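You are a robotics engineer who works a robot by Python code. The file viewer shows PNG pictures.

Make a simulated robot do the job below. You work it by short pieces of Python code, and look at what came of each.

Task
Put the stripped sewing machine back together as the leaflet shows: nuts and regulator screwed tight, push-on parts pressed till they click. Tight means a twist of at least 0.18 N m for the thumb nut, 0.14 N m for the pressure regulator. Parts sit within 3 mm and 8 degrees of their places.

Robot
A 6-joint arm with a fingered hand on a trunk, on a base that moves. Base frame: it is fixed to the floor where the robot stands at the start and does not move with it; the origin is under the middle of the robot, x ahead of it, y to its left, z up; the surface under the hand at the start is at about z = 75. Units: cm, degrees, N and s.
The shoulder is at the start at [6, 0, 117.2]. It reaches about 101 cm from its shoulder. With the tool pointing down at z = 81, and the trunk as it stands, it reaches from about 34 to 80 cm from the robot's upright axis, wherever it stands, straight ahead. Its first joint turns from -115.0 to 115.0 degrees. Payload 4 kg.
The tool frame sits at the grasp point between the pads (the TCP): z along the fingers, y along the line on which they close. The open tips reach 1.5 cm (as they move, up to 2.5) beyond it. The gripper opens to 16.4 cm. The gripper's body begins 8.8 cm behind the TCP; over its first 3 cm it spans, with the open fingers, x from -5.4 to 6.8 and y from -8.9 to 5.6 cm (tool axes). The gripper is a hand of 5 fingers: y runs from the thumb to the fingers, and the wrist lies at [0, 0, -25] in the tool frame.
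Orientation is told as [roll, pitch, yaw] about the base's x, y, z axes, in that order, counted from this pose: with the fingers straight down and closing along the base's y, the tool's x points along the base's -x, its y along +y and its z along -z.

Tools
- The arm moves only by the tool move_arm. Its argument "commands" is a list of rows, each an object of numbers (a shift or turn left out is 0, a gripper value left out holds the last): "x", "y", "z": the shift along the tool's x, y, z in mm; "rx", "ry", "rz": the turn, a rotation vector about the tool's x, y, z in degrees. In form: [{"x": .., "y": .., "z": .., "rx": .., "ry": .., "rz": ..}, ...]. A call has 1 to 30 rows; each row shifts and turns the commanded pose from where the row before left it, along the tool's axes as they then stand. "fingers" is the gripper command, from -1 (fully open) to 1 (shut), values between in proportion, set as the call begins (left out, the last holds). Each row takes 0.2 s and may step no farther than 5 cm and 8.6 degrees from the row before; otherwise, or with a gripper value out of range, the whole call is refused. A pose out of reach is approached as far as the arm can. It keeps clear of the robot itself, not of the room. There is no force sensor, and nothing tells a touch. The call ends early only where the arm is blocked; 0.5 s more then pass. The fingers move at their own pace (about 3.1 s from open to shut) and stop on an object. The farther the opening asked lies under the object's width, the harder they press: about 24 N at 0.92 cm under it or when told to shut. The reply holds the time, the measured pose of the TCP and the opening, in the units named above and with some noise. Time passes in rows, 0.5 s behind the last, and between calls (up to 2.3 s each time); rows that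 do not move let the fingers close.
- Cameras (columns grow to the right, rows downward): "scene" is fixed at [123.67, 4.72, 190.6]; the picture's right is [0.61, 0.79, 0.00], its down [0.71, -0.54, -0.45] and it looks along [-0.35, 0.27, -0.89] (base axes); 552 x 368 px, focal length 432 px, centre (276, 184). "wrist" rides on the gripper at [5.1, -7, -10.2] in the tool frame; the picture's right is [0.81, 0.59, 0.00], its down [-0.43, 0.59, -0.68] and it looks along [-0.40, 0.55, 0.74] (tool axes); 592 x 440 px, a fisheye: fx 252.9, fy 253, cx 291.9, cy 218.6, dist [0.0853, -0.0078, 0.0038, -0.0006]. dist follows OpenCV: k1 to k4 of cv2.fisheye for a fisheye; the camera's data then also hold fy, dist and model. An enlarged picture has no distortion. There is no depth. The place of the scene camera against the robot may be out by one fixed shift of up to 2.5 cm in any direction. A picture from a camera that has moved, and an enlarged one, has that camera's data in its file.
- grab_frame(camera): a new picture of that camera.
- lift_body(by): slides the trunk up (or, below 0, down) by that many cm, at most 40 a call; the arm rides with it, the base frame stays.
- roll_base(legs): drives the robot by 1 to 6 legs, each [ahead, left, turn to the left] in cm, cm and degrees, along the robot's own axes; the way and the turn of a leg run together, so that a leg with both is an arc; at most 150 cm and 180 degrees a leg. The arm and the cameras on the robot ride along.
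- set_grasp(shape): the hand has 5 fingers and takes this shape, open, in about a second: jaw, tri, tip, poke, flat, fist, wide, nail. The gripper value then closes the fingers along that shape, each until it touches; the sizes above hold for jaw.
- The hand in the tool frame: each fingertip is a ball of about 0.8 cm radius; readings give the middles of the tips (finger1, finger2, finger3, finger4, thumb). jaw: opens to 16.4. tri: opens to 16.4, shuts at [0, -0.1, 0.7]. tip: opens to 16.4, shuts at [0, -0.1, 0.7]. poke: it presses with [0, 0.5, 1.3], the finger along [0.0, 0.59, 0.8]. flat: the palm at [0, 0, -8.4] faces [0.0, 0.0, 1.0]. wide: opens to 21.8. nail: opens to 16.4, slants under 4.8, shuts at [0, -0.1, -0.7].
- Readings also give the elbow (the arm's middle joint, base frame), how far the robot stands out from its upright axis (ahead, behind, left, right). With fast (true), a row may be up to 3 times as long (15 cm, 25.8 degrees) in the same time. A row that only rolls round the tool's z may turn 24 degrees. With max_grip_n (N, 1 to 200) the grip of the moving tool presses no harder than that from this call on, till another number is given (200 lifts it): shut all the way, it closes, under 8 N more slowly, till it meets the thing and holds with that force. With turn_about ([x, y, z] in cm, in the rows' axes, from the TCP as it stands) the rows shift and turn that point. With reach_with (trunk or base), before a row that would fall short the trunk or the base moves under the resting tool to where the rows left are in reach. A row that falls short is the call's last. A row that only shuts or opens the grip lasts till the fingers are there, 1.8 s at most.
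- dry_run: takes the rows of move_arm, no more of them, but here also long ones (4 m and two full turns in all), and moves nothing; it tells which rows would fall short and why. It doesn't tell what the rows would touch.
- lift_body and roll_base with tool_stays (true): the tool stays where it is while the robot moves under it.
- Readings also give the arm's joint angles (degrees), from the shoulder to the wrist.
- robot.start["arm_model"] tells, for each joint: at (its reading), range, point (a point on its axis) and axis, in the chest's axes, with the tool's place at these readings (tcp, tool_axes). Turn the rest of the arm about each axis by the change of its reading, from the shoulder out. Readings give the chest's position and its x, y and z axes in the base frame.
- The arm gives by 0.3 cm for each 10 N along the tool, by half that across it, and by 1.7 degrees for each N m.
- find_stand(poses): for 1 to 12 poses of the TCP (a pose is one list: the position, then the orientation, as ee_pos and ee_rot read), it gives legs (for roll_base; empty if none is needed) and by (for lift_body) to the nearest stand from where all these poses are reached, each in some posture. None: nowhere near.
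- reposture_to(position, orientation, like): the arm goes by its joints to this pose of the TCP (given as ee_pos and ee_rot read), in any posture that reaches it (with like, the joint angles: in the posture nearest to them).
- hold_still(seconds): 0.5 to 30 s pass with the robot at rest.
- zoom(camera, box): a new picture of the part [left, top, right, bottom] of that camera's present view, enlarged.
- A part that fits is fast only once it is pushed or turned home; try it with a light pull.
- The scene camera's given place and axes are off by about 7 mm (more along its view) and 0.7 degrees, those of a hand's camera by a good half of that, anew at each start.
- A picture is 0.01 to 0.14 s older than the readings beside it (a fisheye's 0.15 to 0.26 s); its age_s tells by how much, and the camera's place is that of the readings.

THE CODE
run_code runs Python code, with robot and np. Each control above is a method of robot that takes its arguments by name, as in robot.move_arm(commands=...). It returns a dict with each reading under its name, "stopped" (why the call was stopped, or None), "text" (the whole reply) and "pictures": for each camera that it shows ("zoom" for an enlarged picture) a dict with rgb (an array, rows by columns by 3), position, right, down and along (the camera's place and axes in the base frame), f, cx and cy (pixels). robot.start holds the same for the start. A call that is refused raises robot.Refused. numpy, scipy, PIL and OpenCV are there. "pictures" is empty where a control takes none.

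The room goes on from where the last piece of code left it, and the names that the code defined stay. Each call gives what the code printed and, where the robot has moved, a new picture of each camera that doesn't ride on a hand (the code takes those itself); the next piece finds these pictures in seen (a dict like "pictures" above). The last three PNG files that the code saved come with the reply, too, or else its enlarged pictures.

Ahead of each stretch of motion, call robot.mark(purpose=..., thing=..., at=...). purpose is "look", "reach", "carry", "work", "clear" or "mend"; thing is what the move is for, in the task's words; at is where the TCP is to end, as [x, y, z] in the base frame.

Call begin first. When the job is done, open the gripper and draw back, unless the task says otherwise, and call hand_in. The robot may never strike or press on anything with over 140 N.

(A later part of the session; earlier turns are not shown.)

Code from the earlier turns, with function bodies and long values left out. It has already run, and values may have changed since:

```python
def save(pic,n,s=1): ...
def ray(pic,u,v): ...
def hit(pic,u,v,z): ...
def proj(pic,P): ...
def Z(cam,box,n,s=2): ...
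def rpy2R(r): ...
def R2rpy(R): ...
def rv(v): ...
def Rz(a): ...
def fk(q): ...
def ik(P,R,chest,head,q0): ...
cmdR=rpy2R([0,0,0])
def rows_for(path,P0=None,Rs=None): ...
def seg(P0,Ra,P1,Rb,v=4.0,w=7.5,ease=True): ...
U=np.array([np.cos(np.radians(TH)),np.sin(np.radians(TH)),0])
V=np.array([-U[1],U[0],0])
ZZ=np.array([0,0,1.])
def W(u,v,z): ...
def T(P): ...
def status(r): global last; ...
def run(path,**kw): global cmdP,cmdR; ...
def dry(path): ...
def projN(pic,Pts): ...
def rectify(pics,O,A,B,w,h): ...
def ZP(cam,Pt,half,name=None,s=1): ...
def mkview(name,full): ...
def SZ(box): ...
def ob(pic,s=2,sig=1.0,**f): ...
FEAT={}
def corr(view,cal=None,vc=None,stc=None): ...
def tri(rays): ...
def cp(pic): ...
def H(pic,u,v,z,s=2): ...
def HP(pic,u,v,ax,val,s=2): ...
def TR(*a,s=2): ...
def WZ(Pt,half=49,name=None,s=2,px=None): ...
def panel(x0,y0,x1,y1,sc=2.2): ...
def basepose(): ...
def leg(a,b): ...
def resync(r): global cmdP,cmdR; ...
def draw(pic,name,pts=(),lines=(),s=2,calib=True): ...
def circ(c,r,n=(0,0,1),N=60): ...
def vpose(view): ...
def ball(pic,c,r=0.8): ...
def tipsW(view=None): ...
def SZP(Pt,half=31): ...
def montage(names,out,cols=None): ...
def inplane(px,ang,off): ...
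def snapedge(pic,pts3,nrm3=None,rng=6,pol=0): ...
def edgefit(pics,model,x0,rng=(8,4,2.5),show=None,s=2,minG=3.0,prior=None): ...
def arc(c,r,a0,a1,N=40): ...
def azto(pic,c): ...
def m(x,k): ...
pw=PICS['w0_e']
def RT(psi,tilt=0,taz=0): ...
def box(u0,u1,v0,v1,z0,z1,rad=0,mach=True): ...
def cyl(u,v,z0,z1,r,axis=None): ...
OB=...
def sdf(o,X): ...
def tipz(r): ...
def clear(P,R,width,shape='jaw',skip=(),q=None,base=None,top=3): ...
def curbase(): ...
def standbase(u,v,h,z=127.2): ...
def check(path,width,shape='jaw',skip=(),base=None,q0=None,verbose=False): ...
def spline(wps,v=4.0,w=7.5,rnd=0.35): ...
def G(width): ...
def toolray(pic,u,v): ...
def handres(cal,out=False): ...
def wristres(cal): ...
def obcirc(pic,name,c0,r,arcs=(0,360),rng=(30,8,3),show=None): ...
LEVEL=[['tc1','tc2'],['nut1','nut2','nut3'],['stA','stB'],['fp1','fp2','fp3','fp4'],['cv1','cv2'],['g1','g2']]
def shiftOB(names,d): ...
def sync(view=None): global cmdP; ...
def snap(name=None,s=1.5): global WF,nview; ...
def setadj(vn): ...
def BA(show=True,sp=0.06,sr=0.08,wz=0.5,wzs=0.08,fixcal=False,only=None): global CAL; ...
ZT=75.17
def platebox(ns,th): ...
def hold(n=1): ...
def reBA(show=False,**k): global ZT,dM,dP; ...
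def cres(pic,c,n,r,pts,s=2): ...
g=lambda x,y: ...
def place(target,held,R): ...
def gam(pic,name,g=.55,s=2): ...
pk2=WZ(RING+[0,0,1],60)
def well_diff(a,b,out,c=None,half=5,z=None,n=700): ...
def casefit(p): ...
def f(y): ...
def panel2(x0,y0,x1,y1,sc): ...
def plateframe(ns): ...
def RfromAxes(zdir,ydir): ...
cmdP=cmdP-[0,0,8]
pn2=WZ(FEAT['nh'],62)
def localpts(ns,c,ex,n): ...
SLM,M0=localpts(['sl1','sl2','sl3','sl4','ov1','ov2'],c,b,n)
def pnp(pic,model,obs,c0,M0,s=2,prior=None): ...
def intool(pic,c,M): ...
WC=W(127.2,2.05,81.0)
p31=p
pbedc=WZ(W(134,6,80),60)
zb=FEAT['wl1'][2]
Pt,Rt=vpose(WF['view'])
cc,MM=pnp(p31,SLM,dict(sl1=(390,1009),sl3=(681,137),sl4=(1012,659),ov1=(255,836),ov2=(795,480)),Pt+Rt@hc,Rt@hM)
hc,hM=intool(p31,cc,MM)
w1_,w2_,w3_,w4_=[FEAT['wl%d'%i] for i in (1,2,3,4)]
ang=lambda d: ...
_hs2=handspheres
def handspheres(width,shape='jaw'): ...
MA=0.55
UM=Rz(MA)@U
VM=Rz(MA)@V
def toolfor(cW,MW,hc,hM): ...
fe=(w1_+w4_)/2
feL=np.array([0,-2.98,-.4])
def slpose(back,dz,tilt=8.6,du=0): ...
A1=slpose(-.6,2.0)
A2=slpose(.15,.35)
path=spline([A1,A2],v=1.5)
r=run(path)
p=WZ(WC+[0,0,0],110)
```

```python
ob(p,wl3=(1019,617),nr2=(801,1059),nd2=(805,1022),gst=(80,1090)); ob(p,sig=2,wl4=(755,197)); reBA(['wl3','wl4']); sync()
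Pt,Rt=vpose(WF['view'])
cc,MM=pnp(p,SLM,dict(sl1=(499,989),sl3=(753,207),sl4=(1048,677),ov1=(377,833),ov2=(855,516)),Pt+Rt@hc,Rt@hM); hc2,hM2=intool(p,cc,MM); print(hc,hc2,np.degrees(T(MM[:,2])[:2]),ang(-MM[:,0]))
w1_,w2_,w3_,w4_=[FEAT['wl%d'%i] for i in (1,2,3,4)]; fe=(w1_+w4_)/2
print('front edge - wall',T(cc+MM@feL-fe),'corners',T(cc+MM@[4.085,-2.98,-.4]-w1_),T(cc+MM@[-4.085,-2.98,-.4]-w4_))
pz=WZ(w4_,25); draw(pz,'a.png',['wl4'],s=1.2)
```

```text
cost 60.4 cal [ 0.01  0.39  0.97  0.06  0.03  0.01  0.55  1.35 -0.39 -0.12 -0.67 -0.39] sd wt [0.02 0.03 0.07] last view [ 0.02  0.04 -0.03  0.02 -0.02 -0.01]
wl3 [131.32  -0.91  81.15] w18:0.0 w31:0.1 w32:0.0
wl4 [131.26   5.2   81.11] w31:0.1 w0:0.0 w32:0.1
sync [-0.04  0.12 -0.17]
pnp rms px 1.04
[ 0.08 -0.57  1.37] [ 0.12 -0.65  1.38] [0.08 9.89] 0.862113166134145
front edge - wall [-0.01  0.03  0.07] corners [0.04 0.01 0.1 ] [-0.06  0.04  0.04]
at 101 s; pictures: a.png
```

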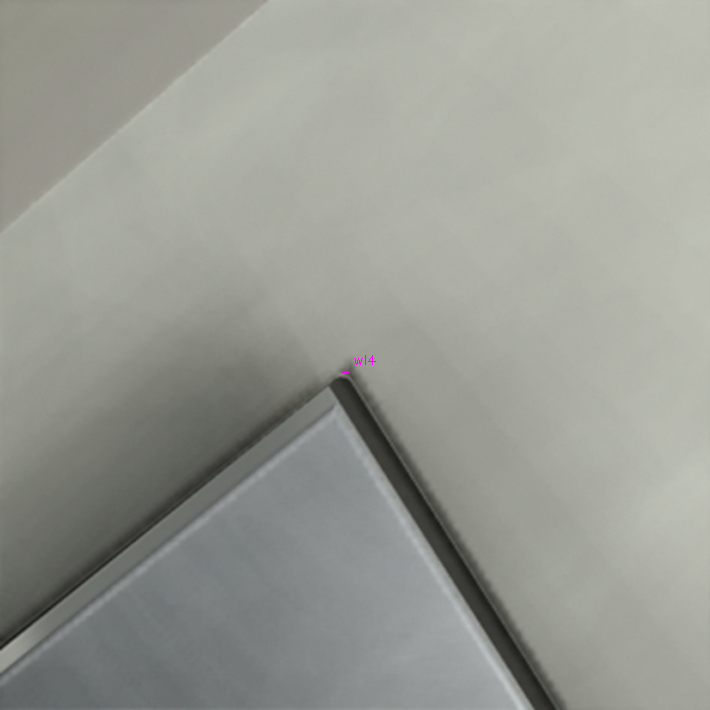

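```python
r=run([(cmdP+W(0.01,-.13,0),cmdR),(cmdP+W(0.01,-.13,-.25),cmdR)]); print(r['fingertips'])
w=snap(); p=WZ(WC+[0,0,0],110); draw(p,'a.png',list(FEAT),s=2); pz=WZ(w4_,25); draw(pz,'b.png',['wl4'],s=1.2)
```

```text
t 102.0 stop None T [126.97   1.6   83.26] err(uvz) [-0.02 -0.12 -0.01] rot [7.8, 3.1, -157.9] rerr [-0.53 -0.12  0.27] w 5.58 q [-36.3, 40.4, 0.0, 93.9, -3.4, 37.5, 39.3]
[[9.02, -2.91, 0.51], [1.9, 2.68, 0.62], [-1.8, 2.67, 0.53], [-8.88, -2.84, 0.46], [0.01, -3.49, 0.57]]
at 102 s; pictures: scene, a.png, b.png
```

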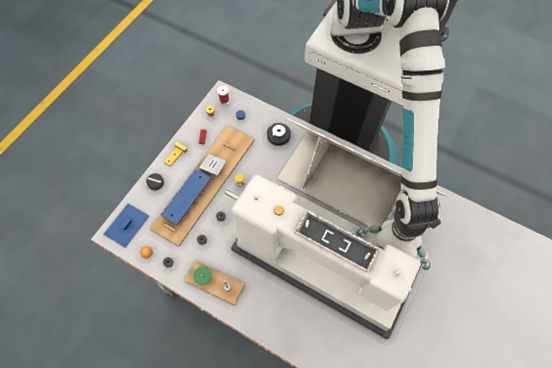

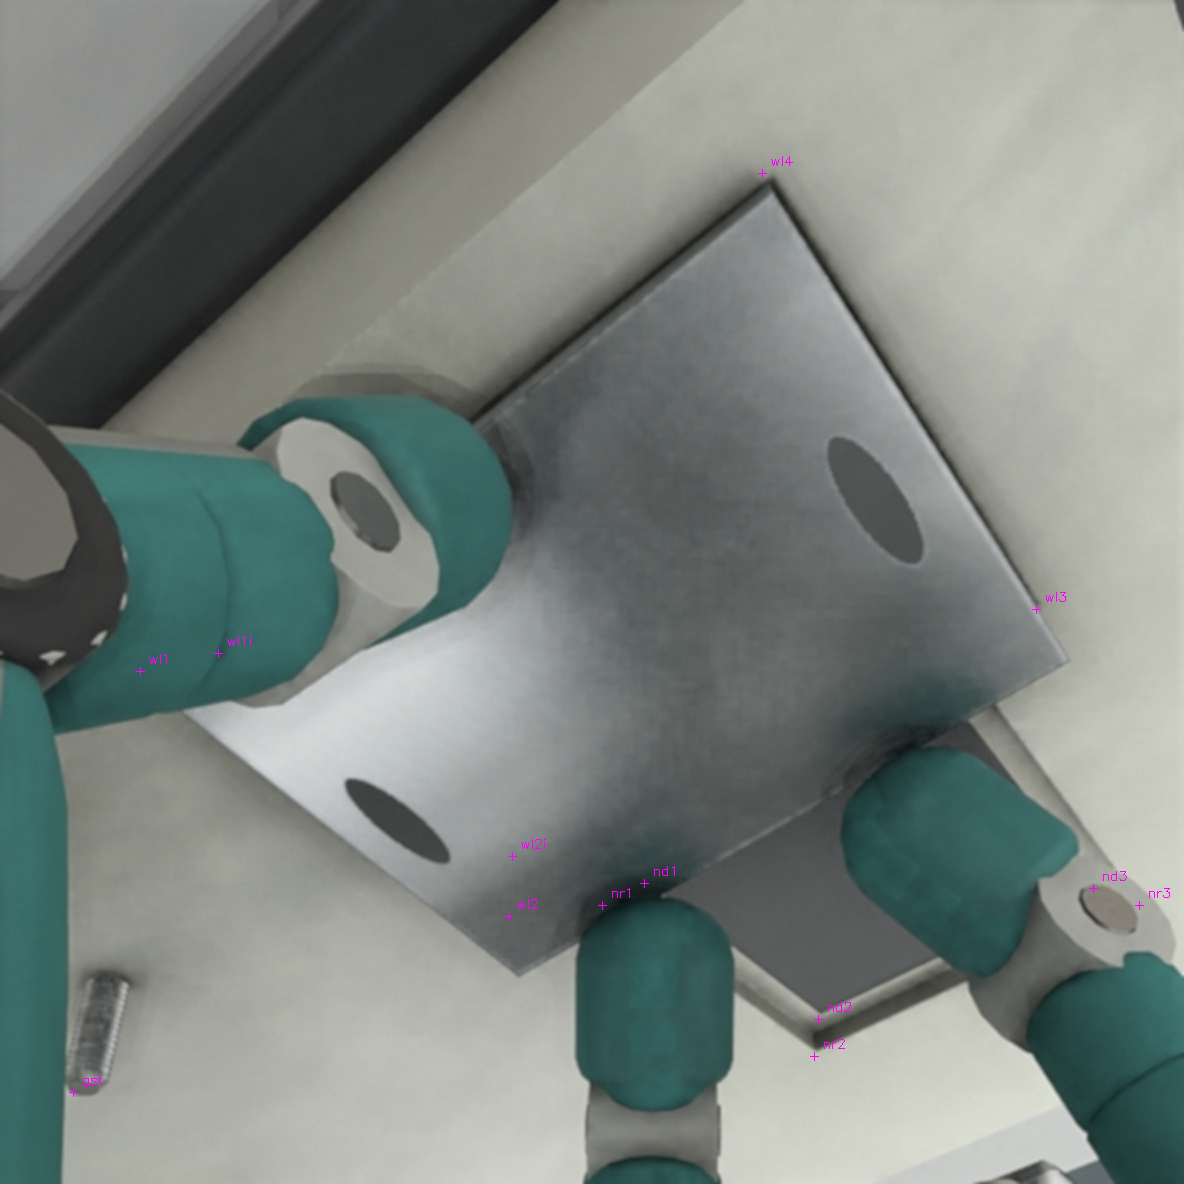

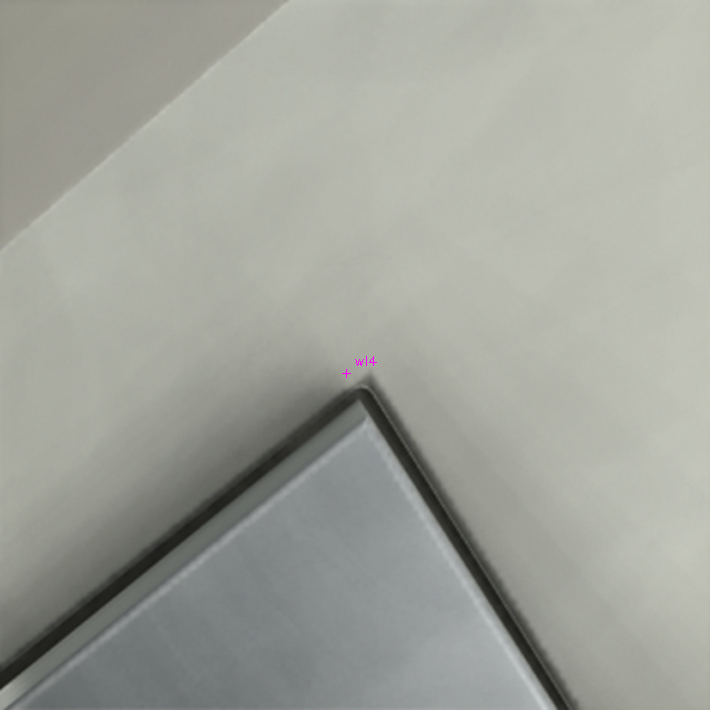

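```python
r=run([(cmdP+W(0,.09,-.03),cmdR)])
robot.mark(purpose='clear',thing='slide plate',at=list(map(float,W(127,4.2,88))))
r=run(hold(),fingers=G(6.3)); print(r['fingertips'])
path=spline([(cmdP+W(0,.8,2),cmdR),(W(127.2,4.2,88),RT(-90,3,90))],v=2.5); check(path,6.3,'tri')
r=run(path)
w=snap(); p=WZ(WC,90); draw(p,'a.png',list(FEAT),s=2)
```

```text
t 102.3 stop None T [126.95   1.61  83.26] err(uvz) [-0.04 -0.2   0.02] rot [7.8, 3.1, -157.9] rerr [-0.53 -0.12  0.27] w 5.58 q [-36.3, 40.4, 0.0, 94.0, -3.5, 37.5, 39.4]
t 103.4 stop None T [126.84   1.76  83.1 ] err(uvz) [-0.15 -0.05 -0.14] rot [7.4, 3.0, -158.1] rerr [-0.19  0.12  0.09] w 6.17 q [-36.2, 40.4, 0.0, 93.9, -3.1, 37.8, 39.1]
[[11.32, -3.8, -1.08], [2.32, 3.1, 0.72], [-2.38, 3.16, 0.66], [-11.27, -3.6, -1.14], [0.03, -3.7, 0.66]]
ikerr 0.00 q end [-38.  37.   0.  92.  -3.  49.  40.] j6 [39. 49.] maxstep 5.0 [(0.1, 'head', 'f2'), (1.0, 'bed', 'nail'), (1.3, 'leaf', 'cam'), (1.8, 'foot', 'f2')]
t 104.7 stop None T [127.13   3.99  88.13] err(uvz) [-0.07 -0.21  0.13] rot [3.2, 0.0, -158.4] rerr [-0.19 -0.07  0.  ] w 6.37 q [-37.7, 36.4, 0.0, 92.1, -2.5, 49.1, 40.1]
at 105 s; pictures: scene, a.png
```

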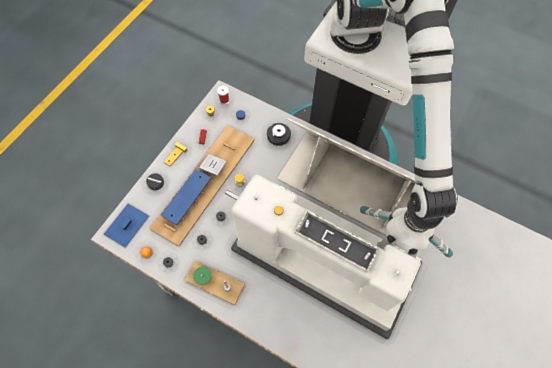

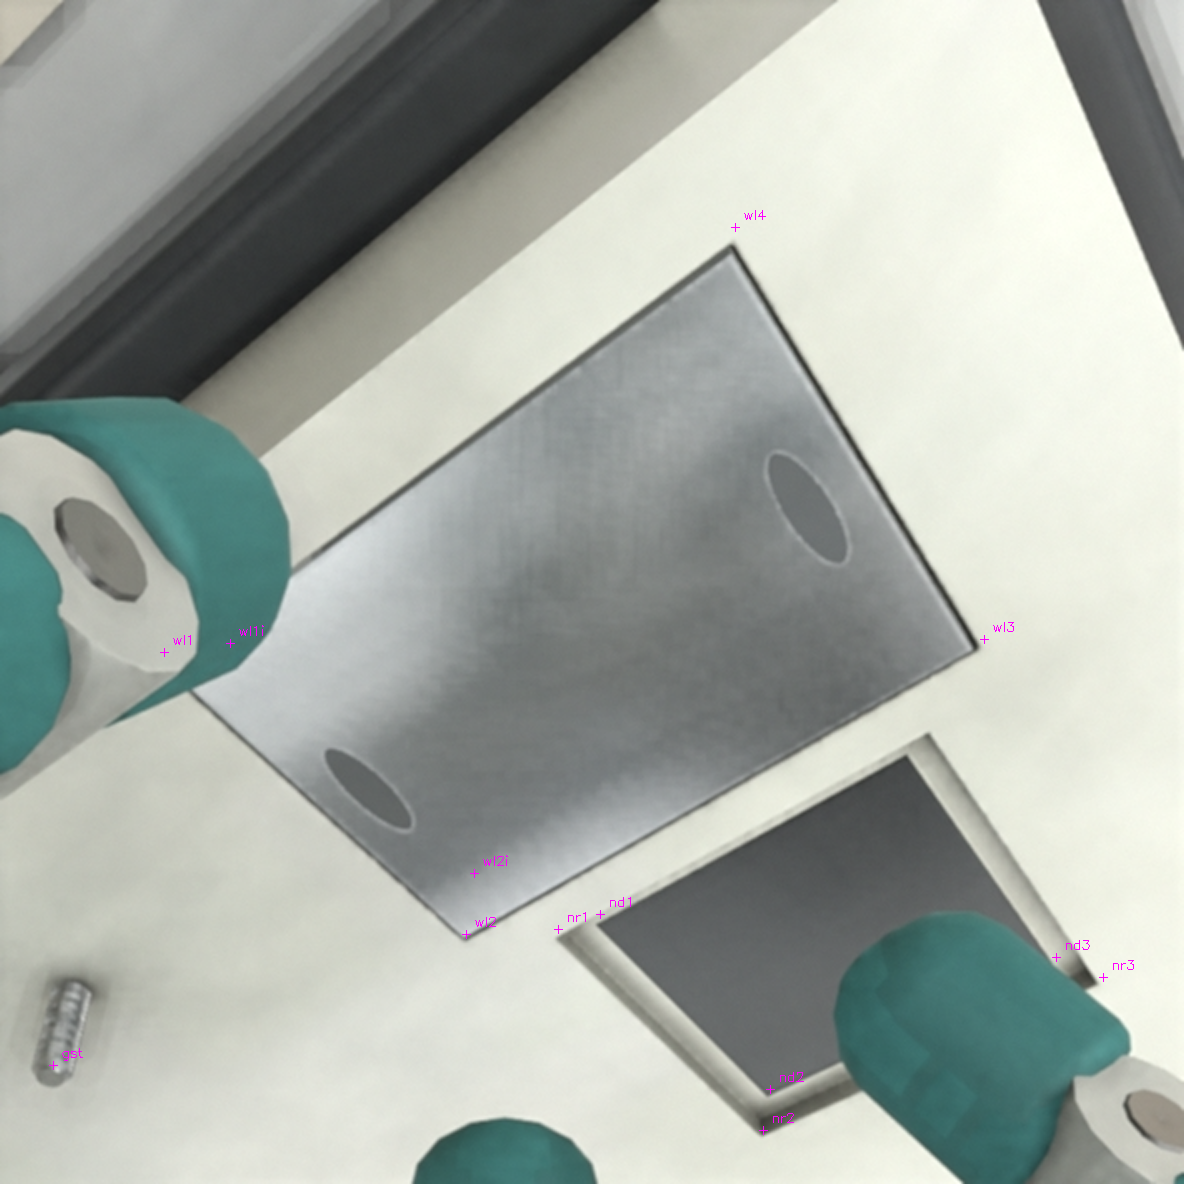

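```python
ob(p,wl4=(733,242),wl3=(980,650),wl2=(465,941),nr1=(556,937),nr4=(930,733),nd4=(907,755),nd1=(597,924),nr2=(762,1136),nd2=(768,1094),nr3=(1099,984),gst=(51,1076)); reBA(['nr1','nr2','nr3','nr4']); sync()
cc,MM=pnp(p,SLM,dict(sl1=(466,936),sl3=(731,251),sl4=(974,650),ov1=(370,790),ov2=(808,508)),WC,np.c_[-UM,-VM,ZZ]); print(T(cc),np.degrees(T(MM[:,2])[:2]),T(np.mean([FEAT['wl%d'%i] for i in (1,2,3,4)],0)))
ns=[]
for k in ('wl4','wl3','wl2'): WZ(FEAT[k],12,k+'.png',.8); ns.append(k+'.png')
montage(ns,'a.png')
```

```text
cost 63.2 cal [ 0.02  0.38  0.97  0.06  0.03  0.01  0.54  1.37 -0.41 -0.13 -0.67 -0.39] sd wt [0.02 0.03 0.07] last view [ 0.03  0.07 -0.04  0.02 -0.02  0.02]
nr1 [124.14  -1.77  81.14] w15:0.1 w24:0.0 w25:0.1 w27:0.1 w18:0.1 w34:0.1
nr2 [124.21  -7.87  81.13] w10:0.0 w31:0.2 w32:0.1 w34:0.1
nr3 [130.29  -7.82  81.13] w10:0.0 w31:0.1 w34:0.1
nr4 [130.22  -1.71  81.15] w18:0.1 w34:0.2
sync [-0.03 -0.24  0.02]
pnp rms px 1.32
[127.12   2.06  81.1 ] [-0.2   0.73] [127.13   2.09  81.14]
at 105 s; pictures: a.png
```

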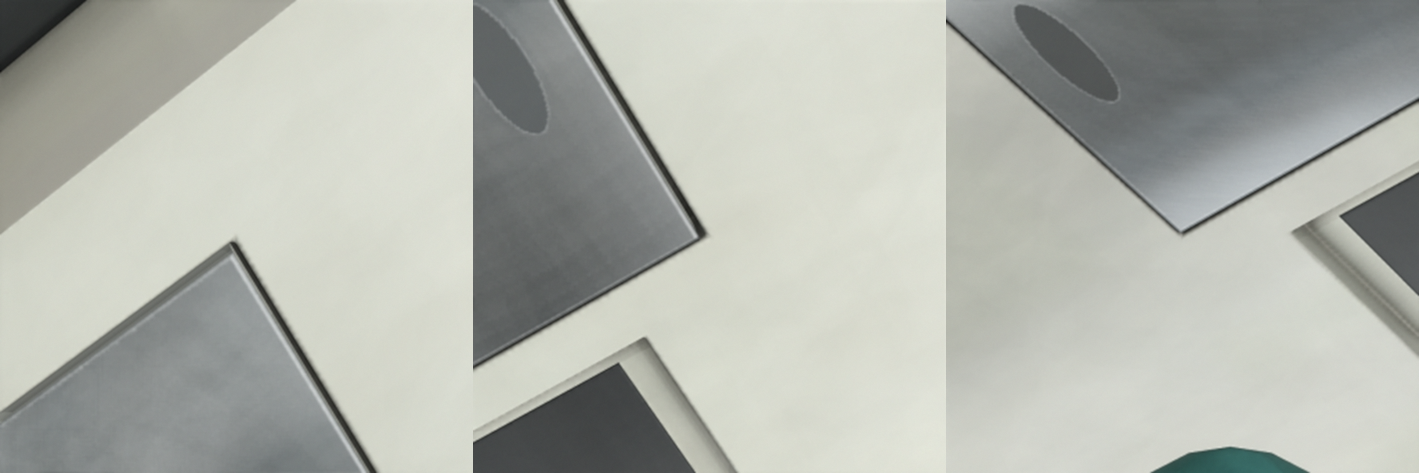

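```python
c,a,b,n=plateframe(['np1','np2','np3','np4']); print(T(c),np.linalg.norm(a),np.linalg.norm(b),np.degrees(T(n)[:2]),ang(a))
OB['p_np']=platebox(['np1','np2','np3','np4'],.4); cv=T(FEAT['cvA']); OB['p_cover']=box(67.36,72.95,-17.2,cv[1],76.45,77.26,mach=False)
OB['p_guide']=box(56.5,60.7,3.5,4.7,ZT,76.5,mach=False); OB['p_guide2']=box(57.2,59.6,-2.6,3.5,ZT,75.4,mach=False)
Rs=RfromAxes(-n,-b); Ps=place(c,np.array([0,-.2,1.3]),Rs)
q=check([(Ps,Rs)],7.0,'tri',skip=[],q0=[20,30,0,130,0,10,-20]); print(clear(Ps,Rs,7.0,'tri',top=6))
path=spline([(W(127,4.4,94),RT(-90,1,90)),(W(120,4.6,98.2),RT(-90,0,90)),(W(90,5.0,98.2),RT(-90)),(W(76,5,93),RT(-85,6,90)),(Ps-2.0*Rs[:,2],Rs)]); print(len(path))
check(path,7.0,'tri')
```

```text
[70.71  3.82 76.76] 5.996354548473741 5.9953839486589375 [-0.87 11.84] 7.340132957368619
ikerr 0.00 q end [ 27.  35.   0. 116.  18.  20. -50.] j6 [20. 20.] maxstep 30.0 [(-0.3, 'p_rack', 'nail'), (0.0, 'p_cover', 'nail'), (0.1, 'p_np', 'tip2'), (0.5, 'table', 'nail')]
[(-0.3, 'p_rack', 'nail'), (0.0, 'p_cover', 'nail'), (0.1, 'p_np', 'tip2'), (0.5, 'table', 'nail'), (1.6, 'p_guide', 'tip4'), (2.7, 'p_red', 'tip4')]
19
ikerr 0.00 q end [ 27.  32.   0. 117.  16.  22. -49.] j6 [22. 59.] maxstep 8.0 [(0.5, 'leaf', 'cam'), (0.9, 'head', 'f2'), (1.6, 'p_rack', 'nail'), (1.6, 'pillar', 'f3')]
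at 105 s; pictures: none, as the robot has not moved
```

```python
path=spline([(W(127.3,4.1,96),RT(-90,1,90)),(W(120,4.7,99),RT(-90,0,90)),(W(90,5.0,98.5),RT(-90)),(W(76,5,93),RT(-85,6,90)),(Ps-2.0*Rs[:,2],Rs)])
check(path,7.0,'tri')
robot.mark(purpose='reach',thing='needle plate',at=list(map(float,Ps)))
r=run(path,fingers=G(7.0)); print(r['fingertips'])
w=snap(); p=WZ(c,90); draw(p,'a.png',list(FEAT),s=1.5)
```

```text
ikerr 0.00 q end [ 27.  32.   0. 117.  16.  22. -49.] j6 [22. 61.] maxstep 7.0 [(0.7, 'leaf', 'cam'), (0.8, 'head', 'f2'), (1.6, 'p_rack', 'nail'), (1.7, 'p_np', 'nail')]
t 109.3 stop None T [70.67  4.35 80.15] err(uvz) [-0.01  0.04  0.12] rot [11.8, -0.6, -151.0] rerr [ 0.17 -0.01 -0.08] w 6.93 q [27.1, 31.7, 0.0, 117.1, 16.5, 21.8, -48.6]
[[11.32, -3.8, -1.08], [2.49, 3.5, 0.72], [-2.53, 3.51, 0.69], [-11.06, -3.62, -0.83], [0.0, -4.29, 0.73]]
at 109 s; pictures: scene, a.png
```

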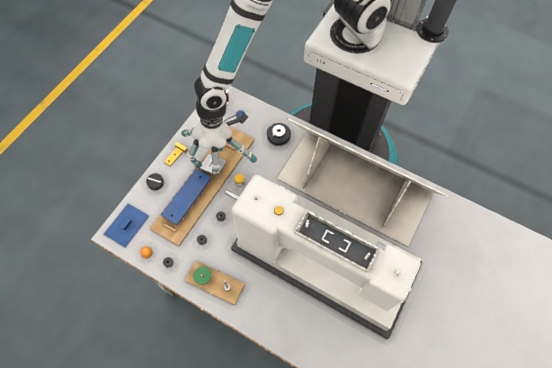

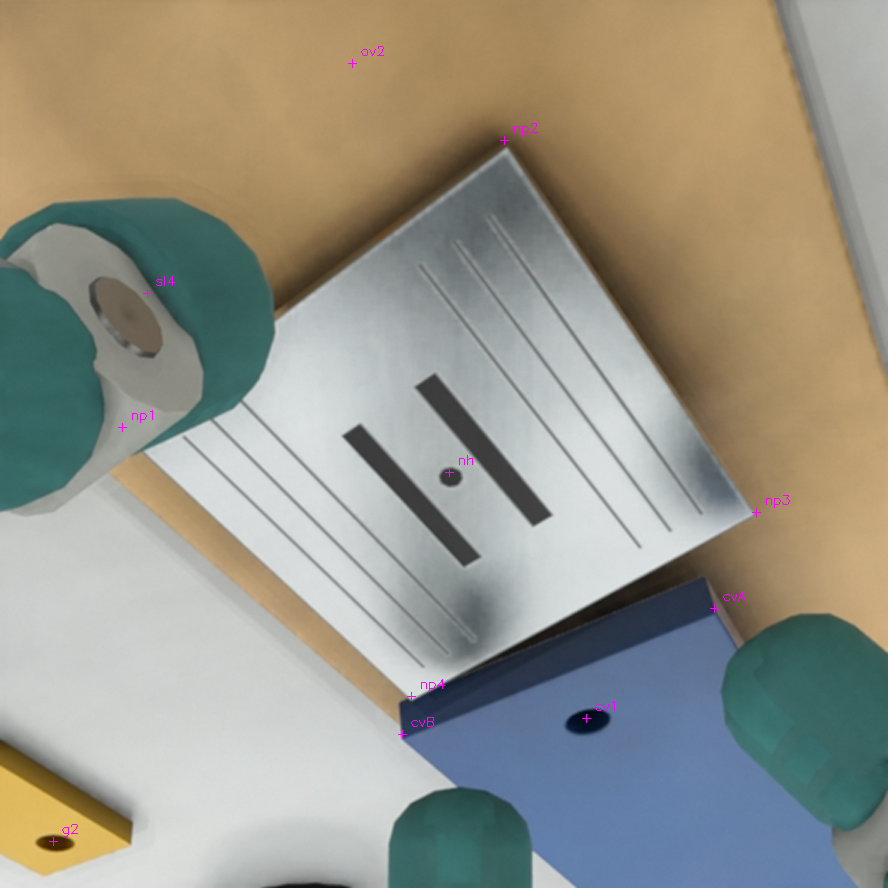

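```python
ob(p,s=1.5,np2=(507,147),np3=(757,514),np4=(412,700),nh=(451,477),cv1=(588,721),cvA=(716,612),cvB=(402,738),g2=(55,843)); reBA(); sync()
c,a,b,n=plateframe(['np1','np2','np3','np4']); Ps=place(c,np.array([0,-.15,1.28]),Rs)
NPM,M0=localpts(['np1','np2','np3','np4','nh'],c,a,n)
r=run(spline([(Ps,Rs)],v=.8)); print(r['fingertips']); r=run(hold(),fingers=1,max_grip_n=10); print(r['fingertips'])
robot.mark(purpose='carry',thing='needle plate',at=list(map(float,W(127.2,1.5,83))))
r=run(spline([(cmdP+W(0,.2,1.8),Rs)],v=.7)); print(r['fingertips'])
w=snap(); p=WZ(None,100,px=(289,200)); draw(p,'a.png',['np1','np2','np3','np4','cvA','cvB'],s=1.5)
```

```text
cost 63.9 cal [ 0.02  0.38  0.96  0.05  0.03  0.01  0.54  1.38 -0.4  -0.13 -0.66 -0.39] sd wt [0.02 0.02 0.07] last view [-0.    0.02 -0.02  0.01 -0.   -0.  ]
sync [0.   0.07 0.09]
t 110.5 stop None T [70.63  3.91 78.12] err(uvz) [-0.08 -0.02  0.06] rot [11.8, -0.6, -151.0] rerr [ 0.17 -0.01 -0.08] w 6.97 q [26.9, 34.7, 0.0, 115.8, 17.5, 20.1, -49.5]
[[11.32, -3.8, -1.08], [2.49, 3.5, 0.72], [-2.53, 3.51, 0.69], [-11.06, -3.62, -0.83], [0.0, -4.29, 0.73]]
t 111.6 stop None T [70.64  3.88 78.08] err(uvz) [-0.07 -0.05  0.02] rot [11.8, -0.8, -151.0] rerr [ 0.07  0.16 -0.08] w 5.61 q [26.9, 34.7, 0.0, 115.8, 17.7, 20.0, -49.6]
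[[11.05, -3.6, -0.88], [2.04, 2.79, 0.55], [-1.87, 2.84, 0.54], [-10.75, -3.52, -0.61], [-0.06, -3.37, 0.53]]
t 112.9 stop None T [70.72  4.13 79.89] err(uvz) [ 0.   -0.    0.03] rot [11.8, -0.7, -151.0] rerr [ 0.12  0.08 -0.08] w 5.48 q [27.0, 32.2, 0.0, 116.7, 16.5, 21.6, -48.4]
[[8.89, -2.88, 0.44], [1.73, 2.6, 0.6], [-1.82, 2.7, 0.59], [-9.16, -2.95, 0.33], [0.07, -3.45, 0.54]]
at 113 s; pictures: scene, a.png
```

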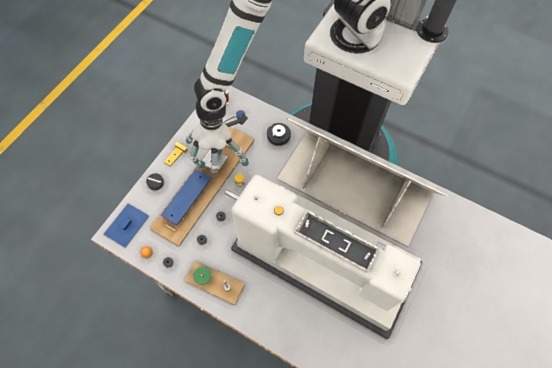

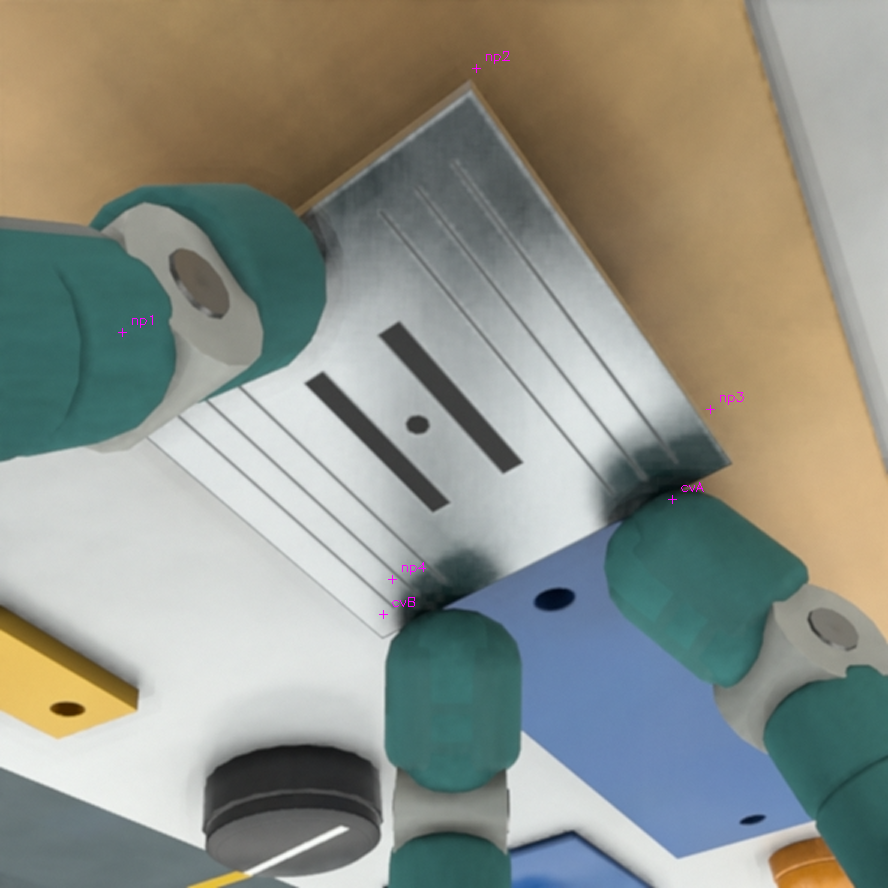

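```python
def onplane(pic,u,v,c,n,s):
    o,d=ray(cp(pic),u/s,v/s); return o+d*((c-o)@n)/(d@n)
for k,uv in dict(Ao3=(434,406),Ao2=(256,550),Ai3=(444,427),Ai2=(265,568),Bi3=(471,481),Bi2=(296,615),Bo3=(480,498),Bo2=(305,631)).items(): NPM[k]=M0.T@(onplane(pn2,*uv,c,n,1.5)-c)
print(NPM)
cc,MM=pnp(p,NPM,dict(np2=(471,90),np3=(733,463),np4=(383,638),nh=(418,424),Ao2=(399,321),Ai2=(379,334),Ai3=(504,473),Ao3=(523,462),Bi2=(323,372),Bo2=(305,383),Bo3=(433,512),Bi3=(450,503)),c+[0,0,1.8],M0,s=1.5)
hc,hM=intool(p,cc,MM); print(hc,'\n',hM); OB.pop('p_np'); sync()
NRC=np.mean([FEAT['nr%d'%i] for i in (1,2,3,4)],0); print('recess',T(NRC)); ZB=NRC[2]
def nppose(back,dz,tilt):
    M=rv(-UM*tilt)@np.c_[UM,VM,ZZ]; return toolfor(NRC+(3+back)*VM+[0,0,dz]-M@np.array([0,3,-.4]),M,hc,hM)
for back in (6.7,6.4,6.0):
  for tilt in (6,8,10,13,16):
    P_,R_=nppose(back,.03,tilt); print(back,tilt,clear(P_,R_,6.2,'tri',skip=['bed']))
ch,hd=curbase(); res=[]
tipT=np.array([0,.08,.65])
for psi in range(18,130,9):
  for lean in (22,26,30,34):
    for az in (50,60,70,80,90,100):
        R=RT(psi,lean,az); P_=NRC+2.2*VM+[0,0,.8]-R@tipT; Sp,lab=handspheres(0,'poke'); X=P_+Sp[:,:3]@R.T; k=np.array([l not in('tip5','f5') for l in lab])
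        d=min([(sdf(OB[n],X)-Sp[:,3]).min() for n in ('head','leaf','arm','foot','gusB4','gusB3','tstud')]+[(sdf(OB['bed'],X[k])-Sp[k,3]).min()+.5])
        link=R@np.array([0,.59,.8]); dors=R@np.array([0,-.8,.59]); nail=-(.6*link+.87*dors)[2]
        res.append((round(d,2),psi,lean,az,round(nail,2)))
res.sort(reverse=True); print([r_ for r_ in res if r_[4]<.78][:10])
```

```text
{'np1': array([-3.01,  3.  , -0.02]), 'np2': array([3.  , 2.99, 0.02]), 'np3': array([ 3.  , -2.99, -0.02]), 'np4': array([-2.99, -3.  ,  0.02]), 'nh': array([ 0.01, -0.01,  0.04]), 'Ao3': array([ 0.74, -1.33,  0.  ]), 'Ao2': array([ 0.75,  1.32, -0.  ]), 'Ai3': array([ 0.42, -1.33, -0.  ]), 'Ai2': array([0.44, 1.34, 0.  ]), 'Bi3': array([-0.47, -1.34,  0.  ]), 'Bi2': array([-0.46,  1.32,  0.  ]), 'Bo3': array([-0.76, -1.35, -0.  ]), 'Bo2': array([-0.76,  1.33,  0.  ])}
pnp rms px 0.62
[ 0.11 -0.62  1.4 ] 
 [[ 1.   -0.   -0.01]
 [-0.   -1.    0.  ]
 [-0.01 -0.   -1.  ]]
sync [ 0.03 -0.01 -0.04]
recess [127.21  -4.79  81.14]
6.7 6 [(-0.2, 'head', 'f2'), (1.6, 'foot', 'f2'), (2.9, 'arm', 'palm')]
6.7 8 [(0.1, 'head', 'f2'), (1.7, 'foot', 'f2'), (3.2, 'arm', 'palm')]
6.7 10 [(0.2, 'head', 'f3'), (1.8, 'foot', 'f2'), (3.2, 'gstud', 'f4')]
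6.7 13 [(0.5, 'head', 'f2'), (1.9, 'foot', 'f2'), (3.4, 'gstud', 'f4')]
6.7 16 [(0.7, 'head', 'f2'), (2.1, 'foot', 'f2'), (3.2, 'leaf', 'wrist')]
6.4 6 [(-0.4, 'head', 'f3'), (1.5, 'foot', 'f2'), (2.6, 'arm', 'palm')]
6.4 8 [(-0.2, 'head', 'f2'), (1.5, 'foot', 'f2'), (2.9, 'gstud', 'f4')]
6.4 10 [(-0.0, 'head', 'f3'), (1.6, 'foot', 'f2'), (3.0, 'gstud', 'f4')]
6.4 13 [(0.2, 'head', 'f2'), (1.7, 'foot', 'f2'), (3.1, 'gstud', 'f4')]
6.4 16 [(0.4, 'head', 'f2'), (1.9, 'foot', 'f2'), (3.2, 'gstud', 'tip4')]
6.0 6 [(-0.8, 'head', 'f3'), (1.3, 'foot', 'f2'), (2.3, 'arm', 'palm')]
6.0 8 [(-0.6, 'head', 'f2'), (1.3, 'foot', 'f2'), (2.6, 'arm', 'palm')]
6.0 10 [(-0.3, 'head', 'f3'), (1.4, 'foot', 'f2'), (2.7, 'gstud', 'f4')]
6.0 13 [(-0.2, 'head', 'f2'), (1.4, 'foot', 'f2'), (2.8, 'gstud', 'f4')]
6.0 16 [(0.1, 'head', 'f2'), (1.6, 'foot', 'f2'), (2.9, 'gstud', 'tip4')]
[(np.float64(0.27), 54, 34, 60, np.float64(0.63)), (np.float64(-0.04), 63, 34, 60, np.float64(0.63)), (np.float64(-0.12), 63, 30, 80, np.float64(0.7)), (np.float64(-0.18), 45, 34, 50, np.float64(0.63)), (np.float64(-0.19), 72, 30, 90, np.float64(0.7)), (np.float64(-0.22), 72, 30, 100, np.float64(0.71)), (np.float64(-0.22), 63, 30, 70, np.float64(0.69)), (np.float64(-0.22), 54, 34, 50, np.float64(0.63)), (np.float64(-0.22), 54, 30, 60, np.float64(0.69)), (np.float64(-0.26), 72, 30, 80, np.float64(0.69))]
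at 113 s; pictures: none, as the robot has not moved
```

```python
res=[]; Sp,lab=handspheres(0,'poke'); k=np.array([l not in('tip5','f5') for l in lab])
for psi in range(27,100,6):
  for lean in (28,31,34,37,40,43,46):
    for az in range(25,95,5):
        R=RT(psi,lean,az); P_=NRC+2.2*VM+[0,0,.8]-R@tipT; X=P_+Sp[:,:3]@R.T
        d=min([(sdf(OB[n],X)-Sp[:,3]).min() for n in ('head','leaf','arm','foot','gusB4','gusB3','tstud')]+[(sdf(OB['bed'],X[k])-Sp[k,3]).min()+.5])
        link=R@np.array([0,.59,.8]); dors=R@np.array([0,-.8,.59]); nail=-(.6*link+.87*dors)[2]
        res.append((round(float(d),2),psi,lean,az,round(float(nail),2)))
res.sort(reverse=True); good=[r_ for r_ in res if r_[4]<.76][:8]
for d,psi,lean,az,nl in good:
    R=RT(psi,lean,az); P_=NRC+2.2*VM+[0,0,.8]-R@tipT; out=[]
    for b_ in ((ch,hd),(ch+[0,0,12],hd),(ch+W(22,0,8),hd)):
        q,e=ik(P_,R,b_[0],b_[1],[-38,40,0,90,-30,35,-90]); out.append((np.round(q[4:6]),round(e,1),clear(P_,R,0,'poke',['bed'],q,b_,2)))
    print(d,psi,lean,az,nl); [print('    ',o) for o in out]
```

```text
0.74 45 40 50 0.54
     (array([-50.,  57.]), np.float64(0.0), [(0.7, 'foot', 'f5'), (0.8, 'head', 'palm')])
     (array([-54.,  53.]), np.float64(0.0), [(0.7, 'foot', 'f5'), (0.8, 'head', 'palm')])
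     (array([-81.,  38.]), np.float64(0.0), [(0.7, 'foot', 'f5'), (0.8, 'head', 'palm')])
0.72 51 40 55 0.54
     (array([-53.,  53.]), np.float64(0.0), [(0.7, 'foot', 'f5'), (0.9, 'head', 'f5')])
     (array([-58.,  49.]), np.float64(0.0), [(0.7, 'foot', 'f5'), (0.9, 'head', 'f5')])
     (array([-87.,  36.]), np.float64(0.0), [(0.7, 'foot', 'f5'), (0.9, 'head', 'f5')])
0.6 57 40 55 0.54
     (array([-53.,  53.]), np.float64(0.0), [(0.6, 'foot', 'f5'), (0.6, 'head', 'f5')])
     (array([-58.,  49.]), np.float64(0.0), [(0.6, 'foot', 'f5'), (0.6, 'head', 'f5')])
     (array([-87.,  36.]), np.float64(0.0), [(0.6, 'foot', 'f5'), (0.6, 'head', 'f5')])
0.6 51 37 60 0.59
     (array([-52.,  48.]), np.float64(0.0), [(0.6, 'head', 'f4'), (0.6, 'leaf', 'forearm')])
     (array([-59.,  43.]), np.float64(0.0), [(0.6, 'head', 'f4'), (0.7, 'foot', 'f5')])
     (array([-91.,  31.]), np.float64(0.0), [(0.6, 'head', 'f4'), (0.7, 'foot', 'f5')])
0.6 45 43 45 0.49
     (array([-50.,  63.]), np.float64(0.0), [(0.7, 'foot', 'f5'), (0.9, 'head', 'f5')])
     (array([-53.,  59.]), np.float64(0.0), [(0.7, 'foot', 'f5'), (0.9, 'head', 'f5')])
     (array([-77.,  43.]), np.float64(0.0), [(0.7, 'foot', 'f5'), (0.9, 'head', 'f5')])
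0.59 51 40 50 0.54
     (array([-50.,  57.]), np.float64(0.0), [(0.6, 'foot', 'f5'), (0.6, 'head', 'f5')])
     (array([-54.,  53.]), np.float64(0.0), [(0.6, 'foot', 'f5'), (0.6, 'head', 'f5')])
     (array([-80.,  38.]), np.float64(0.0), [(0.6, 'foot', 'f5'), (0.6, 'head', 'f5')])
0.59 45 40 55 0.54
     (array([-53.,  53.]), np.float64(0.0), [(0.7, 'head', 'f4'), (0.9, 'foot', 'f5')])
     (array([-58.,  49.]), np.float64(0.0), [(0.7, 'head', 'f4'), (0.9, 'foot', 'f5')])
     (array([-88.,  36.]), np.float64(0.0), [(0.7, 'head', 'f4'), (0.9, 'foot', 'f5')])
0.56 51 43 50 0.49
     (array([-53.,  59.]), np.float64(0.0), [(0.7, 'foot', 'f5'), (0.9, 'head', 'f5')])
     (array([-56.,  55.]), np.float64(0.0), [(0.7, 'foot', 'f5'), (0.9, 'head', 'f5')])
     (array([-83.,  41.]), np.float64(0.0), [(0.7, 'foot', 'f5'), (0.9, 'head', 'f5')])
at 113 s; pictures: none, as the robot has not moved
```

```python
A0=nppose(8.6,4.0,4); A1=nppose(7.3,1.6,11); A2=nppose(6.5,.3,12)
path=spline([(W(72,5,86),RT(-84,8,90)),(W(80,5.2,97.5),RT(-88,2,90)),(W(90,5.0,98.7),RT(-90)),(W(120,4.7,99),RT(-90,0,90)),(W(127.3,4.1,96),RT(-90,1,90)),A0,A1]); print(len(path))
check(path,5.6,'tri',skip=['bed'])
r=run(path); r=run(spline([A2],v=.8)); print(r['fingertips'])
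w=snap(); p=WZ(NRC+4*VM,115); draw(p,'a.png',list(FEAT),s=2)
```

```text
21
ikerr 0.00 q end [-39.  38.   0.  95. -12.  39.  49.] j6 [24. 61.] maxstep 8.0 [(0.2, 'head', 'f2'), (1.0, 'leaf', 'cam'), (2.0, 'pillar', 'f2'), (2.2, 'foot', 'f2')]
t 117.9 stop None T [127.26   2.35  85.42] err(uvz) [0.21 0.05 0.22] rot [11.1, -0.4, -158.3] rerr [ 0.23 -0.1  -0.18] w 5.48 q [-38.9, 37.6, 0.0, 95.5, -11.7, 39.0, 48.1]
t 118.8 stop None T [126.91   1.57  83.97] err(uvz) [-0.15  0.03  0.01] rot [12.1, -0.5, -158.3] rerr [ 0.19 -0.   -0.17] w 5.47 q [-38.7, 39.4, 0.0, 95.0, -13.3, 37.3, 49.4]
[[8.89, -2.88, 0.44], [1.73, 2.6, 0.6], [-1.72, 2.71, 0.62], [-8.86, -2.82, 0.5], [0.07, -3.45, 0.54]]
at 119 s; pictures: scene, a.png
```

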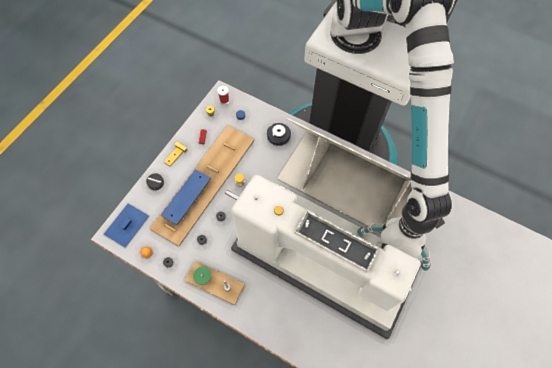

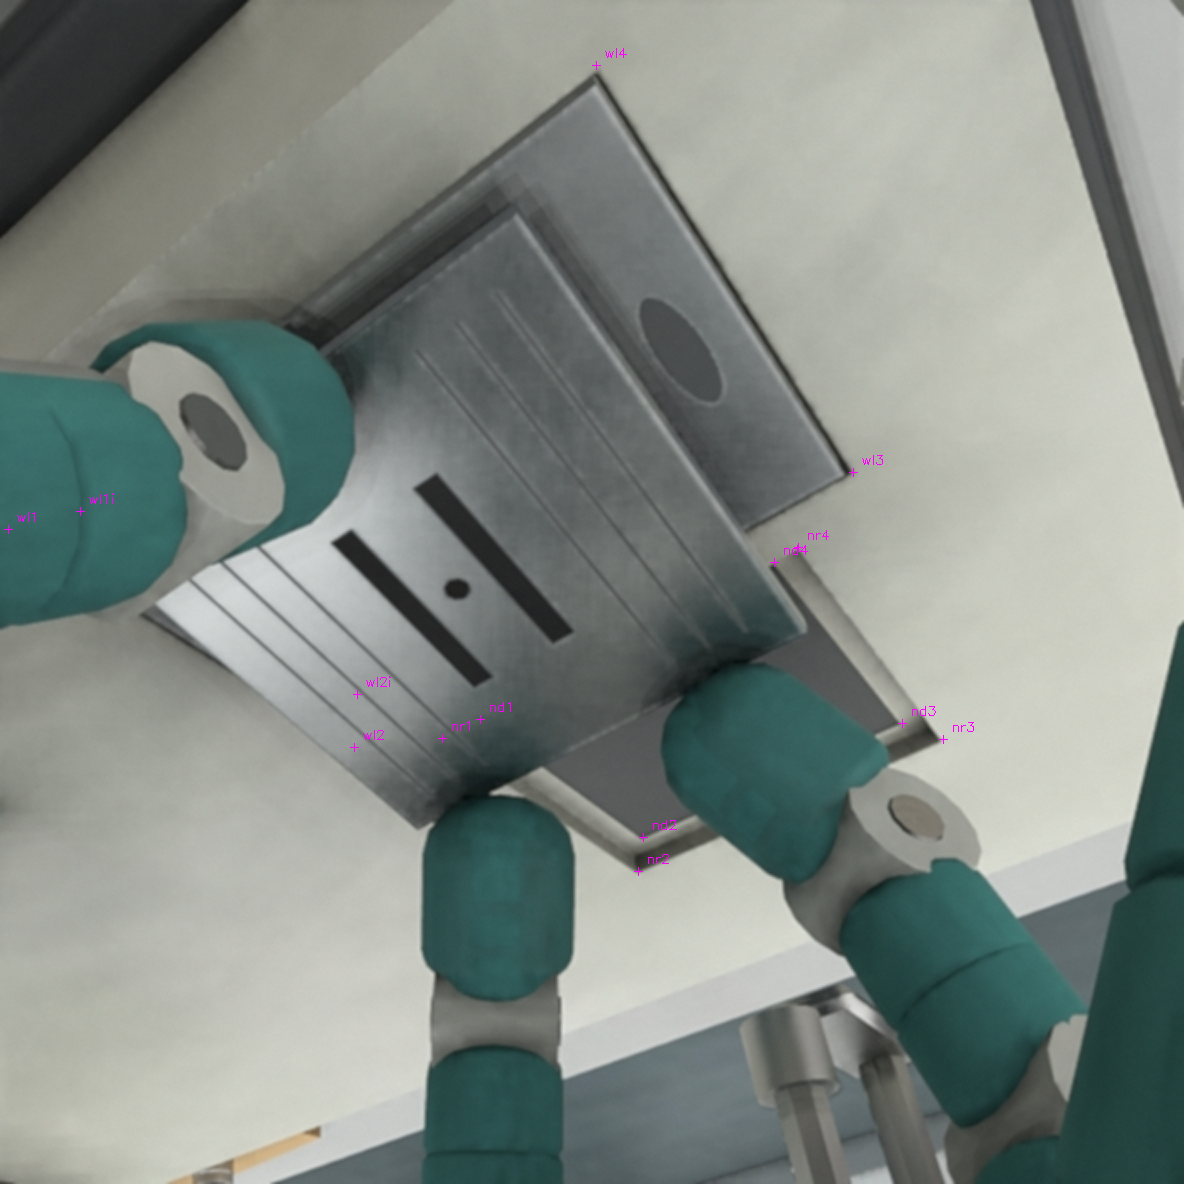

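```python
ob(p,wl4=(597,70),wl3=(852,473),nr4=(797,549),nd4=(772,565),nr3=(942,740),nd3=(901,722),nr2=(637,872),nd2=(641,838)); reBA(); sync()
Pt,Rt=vpose(WF['view'])
cc,MM=pnp(p,NPM,dict(np2=(517,212),np3=(808,630),np4=(417,829),nh=(457,588),Ao2=(436,474),Ai2=(414,488),Ai3=(553,644),Ao3=(575,632),Bi2=(352,530),Bo2=(332,542),Bo3=(475,688),Bi3=(494,677)),Pt+Rt@hc,Rt@hM)
hc,hM=intool(p,cc,MM); NRC=np.mean([FEAT['nr%d'%i] for i in (1,2,3,4)],0)
def mach(d): return np.array([d@UM,d@VM,d[2]])
print(hc,'front edge',mach(cc+MM@[0,3,-.4]-NRC),'tilt',np.degrees(T(MM[:,2])[:2]),'yaw',ang(MM[:,0])-MA, 'recess yaw',ang(FEAT['nr4']+FEAT['nr3']-FEAT['nr1']-FEAT['nr2']),ang(FEAT['nr4']-FEAT['nr3']+FEAT['nr1']-FEAT['nr2'])-90)
```

```text
cost 64.7 cal [ 0.02  0.38  0.96  0.05  0.03  0.01  0.53  1.38 -0.4  -0.13 -0.67 -0.39] sd wt [0.02 0.02 0.07] last view [ 0.01  0.03  0.01 -0.01 -0.01  0.02]
sync [-0.08  0.08  0.01]
pnp rms px 1.08
[ 0.14 -0.63  1.39] front edge [-0.03  9.59  0.3 ] tilt [ 0.62 11.91] yaw -0.39927344980513724 recess yaw 0.5612598798782727 0.6364844893038111
at 119 s; pictures: none, as the robot has not moved
```

```python
r=run(spline([nppose(6.52,.0,11.8)],v=.3))
robot.mark(purpose='clear',thing='needle plate',at=list(map(float,W(127.2,4.6,87))))
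r=run(hold(),fingers=G(6.2)); print(r['fingertips'])
path=spline([(cmdP+W(0,1.0,1.8),cmdR),(W(127.2,4.6,87),RT(-90,4,90))],v=2.5); check(path,6.3,'tri')
r=run(path)
w=snap(); p=WZ(NRC+4*VM,95); draw(p,'a.png',list(FEAT),s=2)
```

```text
t 119.6 stop None T [126.96   1.53  83.62] err(uvz) [-0.05 -0.02 -0.03] rot [11.8, -0.3, -157.9] rerr [-0.    0.43  0.01] w 5.47 q [-38.4, 39.6, 0.0, 95.0, -12.6, 36.8, 48.1]
t 120.9 stop None T [126.97   1.71  83.63] err(uvz) [-0.04  0.16 -0.02] rot [11.9, -0.3, -158.0] rerr [-0.09  0.4  -0.09] w 6.22 q [-38.5, 39.6, 0.0, 95.2, -12.7, 36.6, 48.4]
[[11.35, -3.65, -1.12], [2.35, 3.18, 0.64], [-2.51, 3.18, 0.55], [-11.15, -3.63, -0.91], [0.07, -3.93, 0.69]]
ikerr 0.00 q end [-39.  37.   0.  94.  -4.  46.  42.] j6 [39. 46.] maxstep 8.0 [(0.5, 'head', 'f2'), (1.4, 'leaf', 'cam'), (2.3, 'bed', 'nail'), (2.6, 'foot', 'f2')]
t 121.8 stop None T [127.38   4.53  87.1 ] err(uvz) [ 0.18 -0.07  0.1 ] rot [4.0, 0.0, -158.2] rerr [-0.  -0.   0.2] w 6.13 q [-38.4, 36.4, 0.0, 93.7, -3.4, 46.7, 41.3]
at 122 s; pictures: scene, a.png
```

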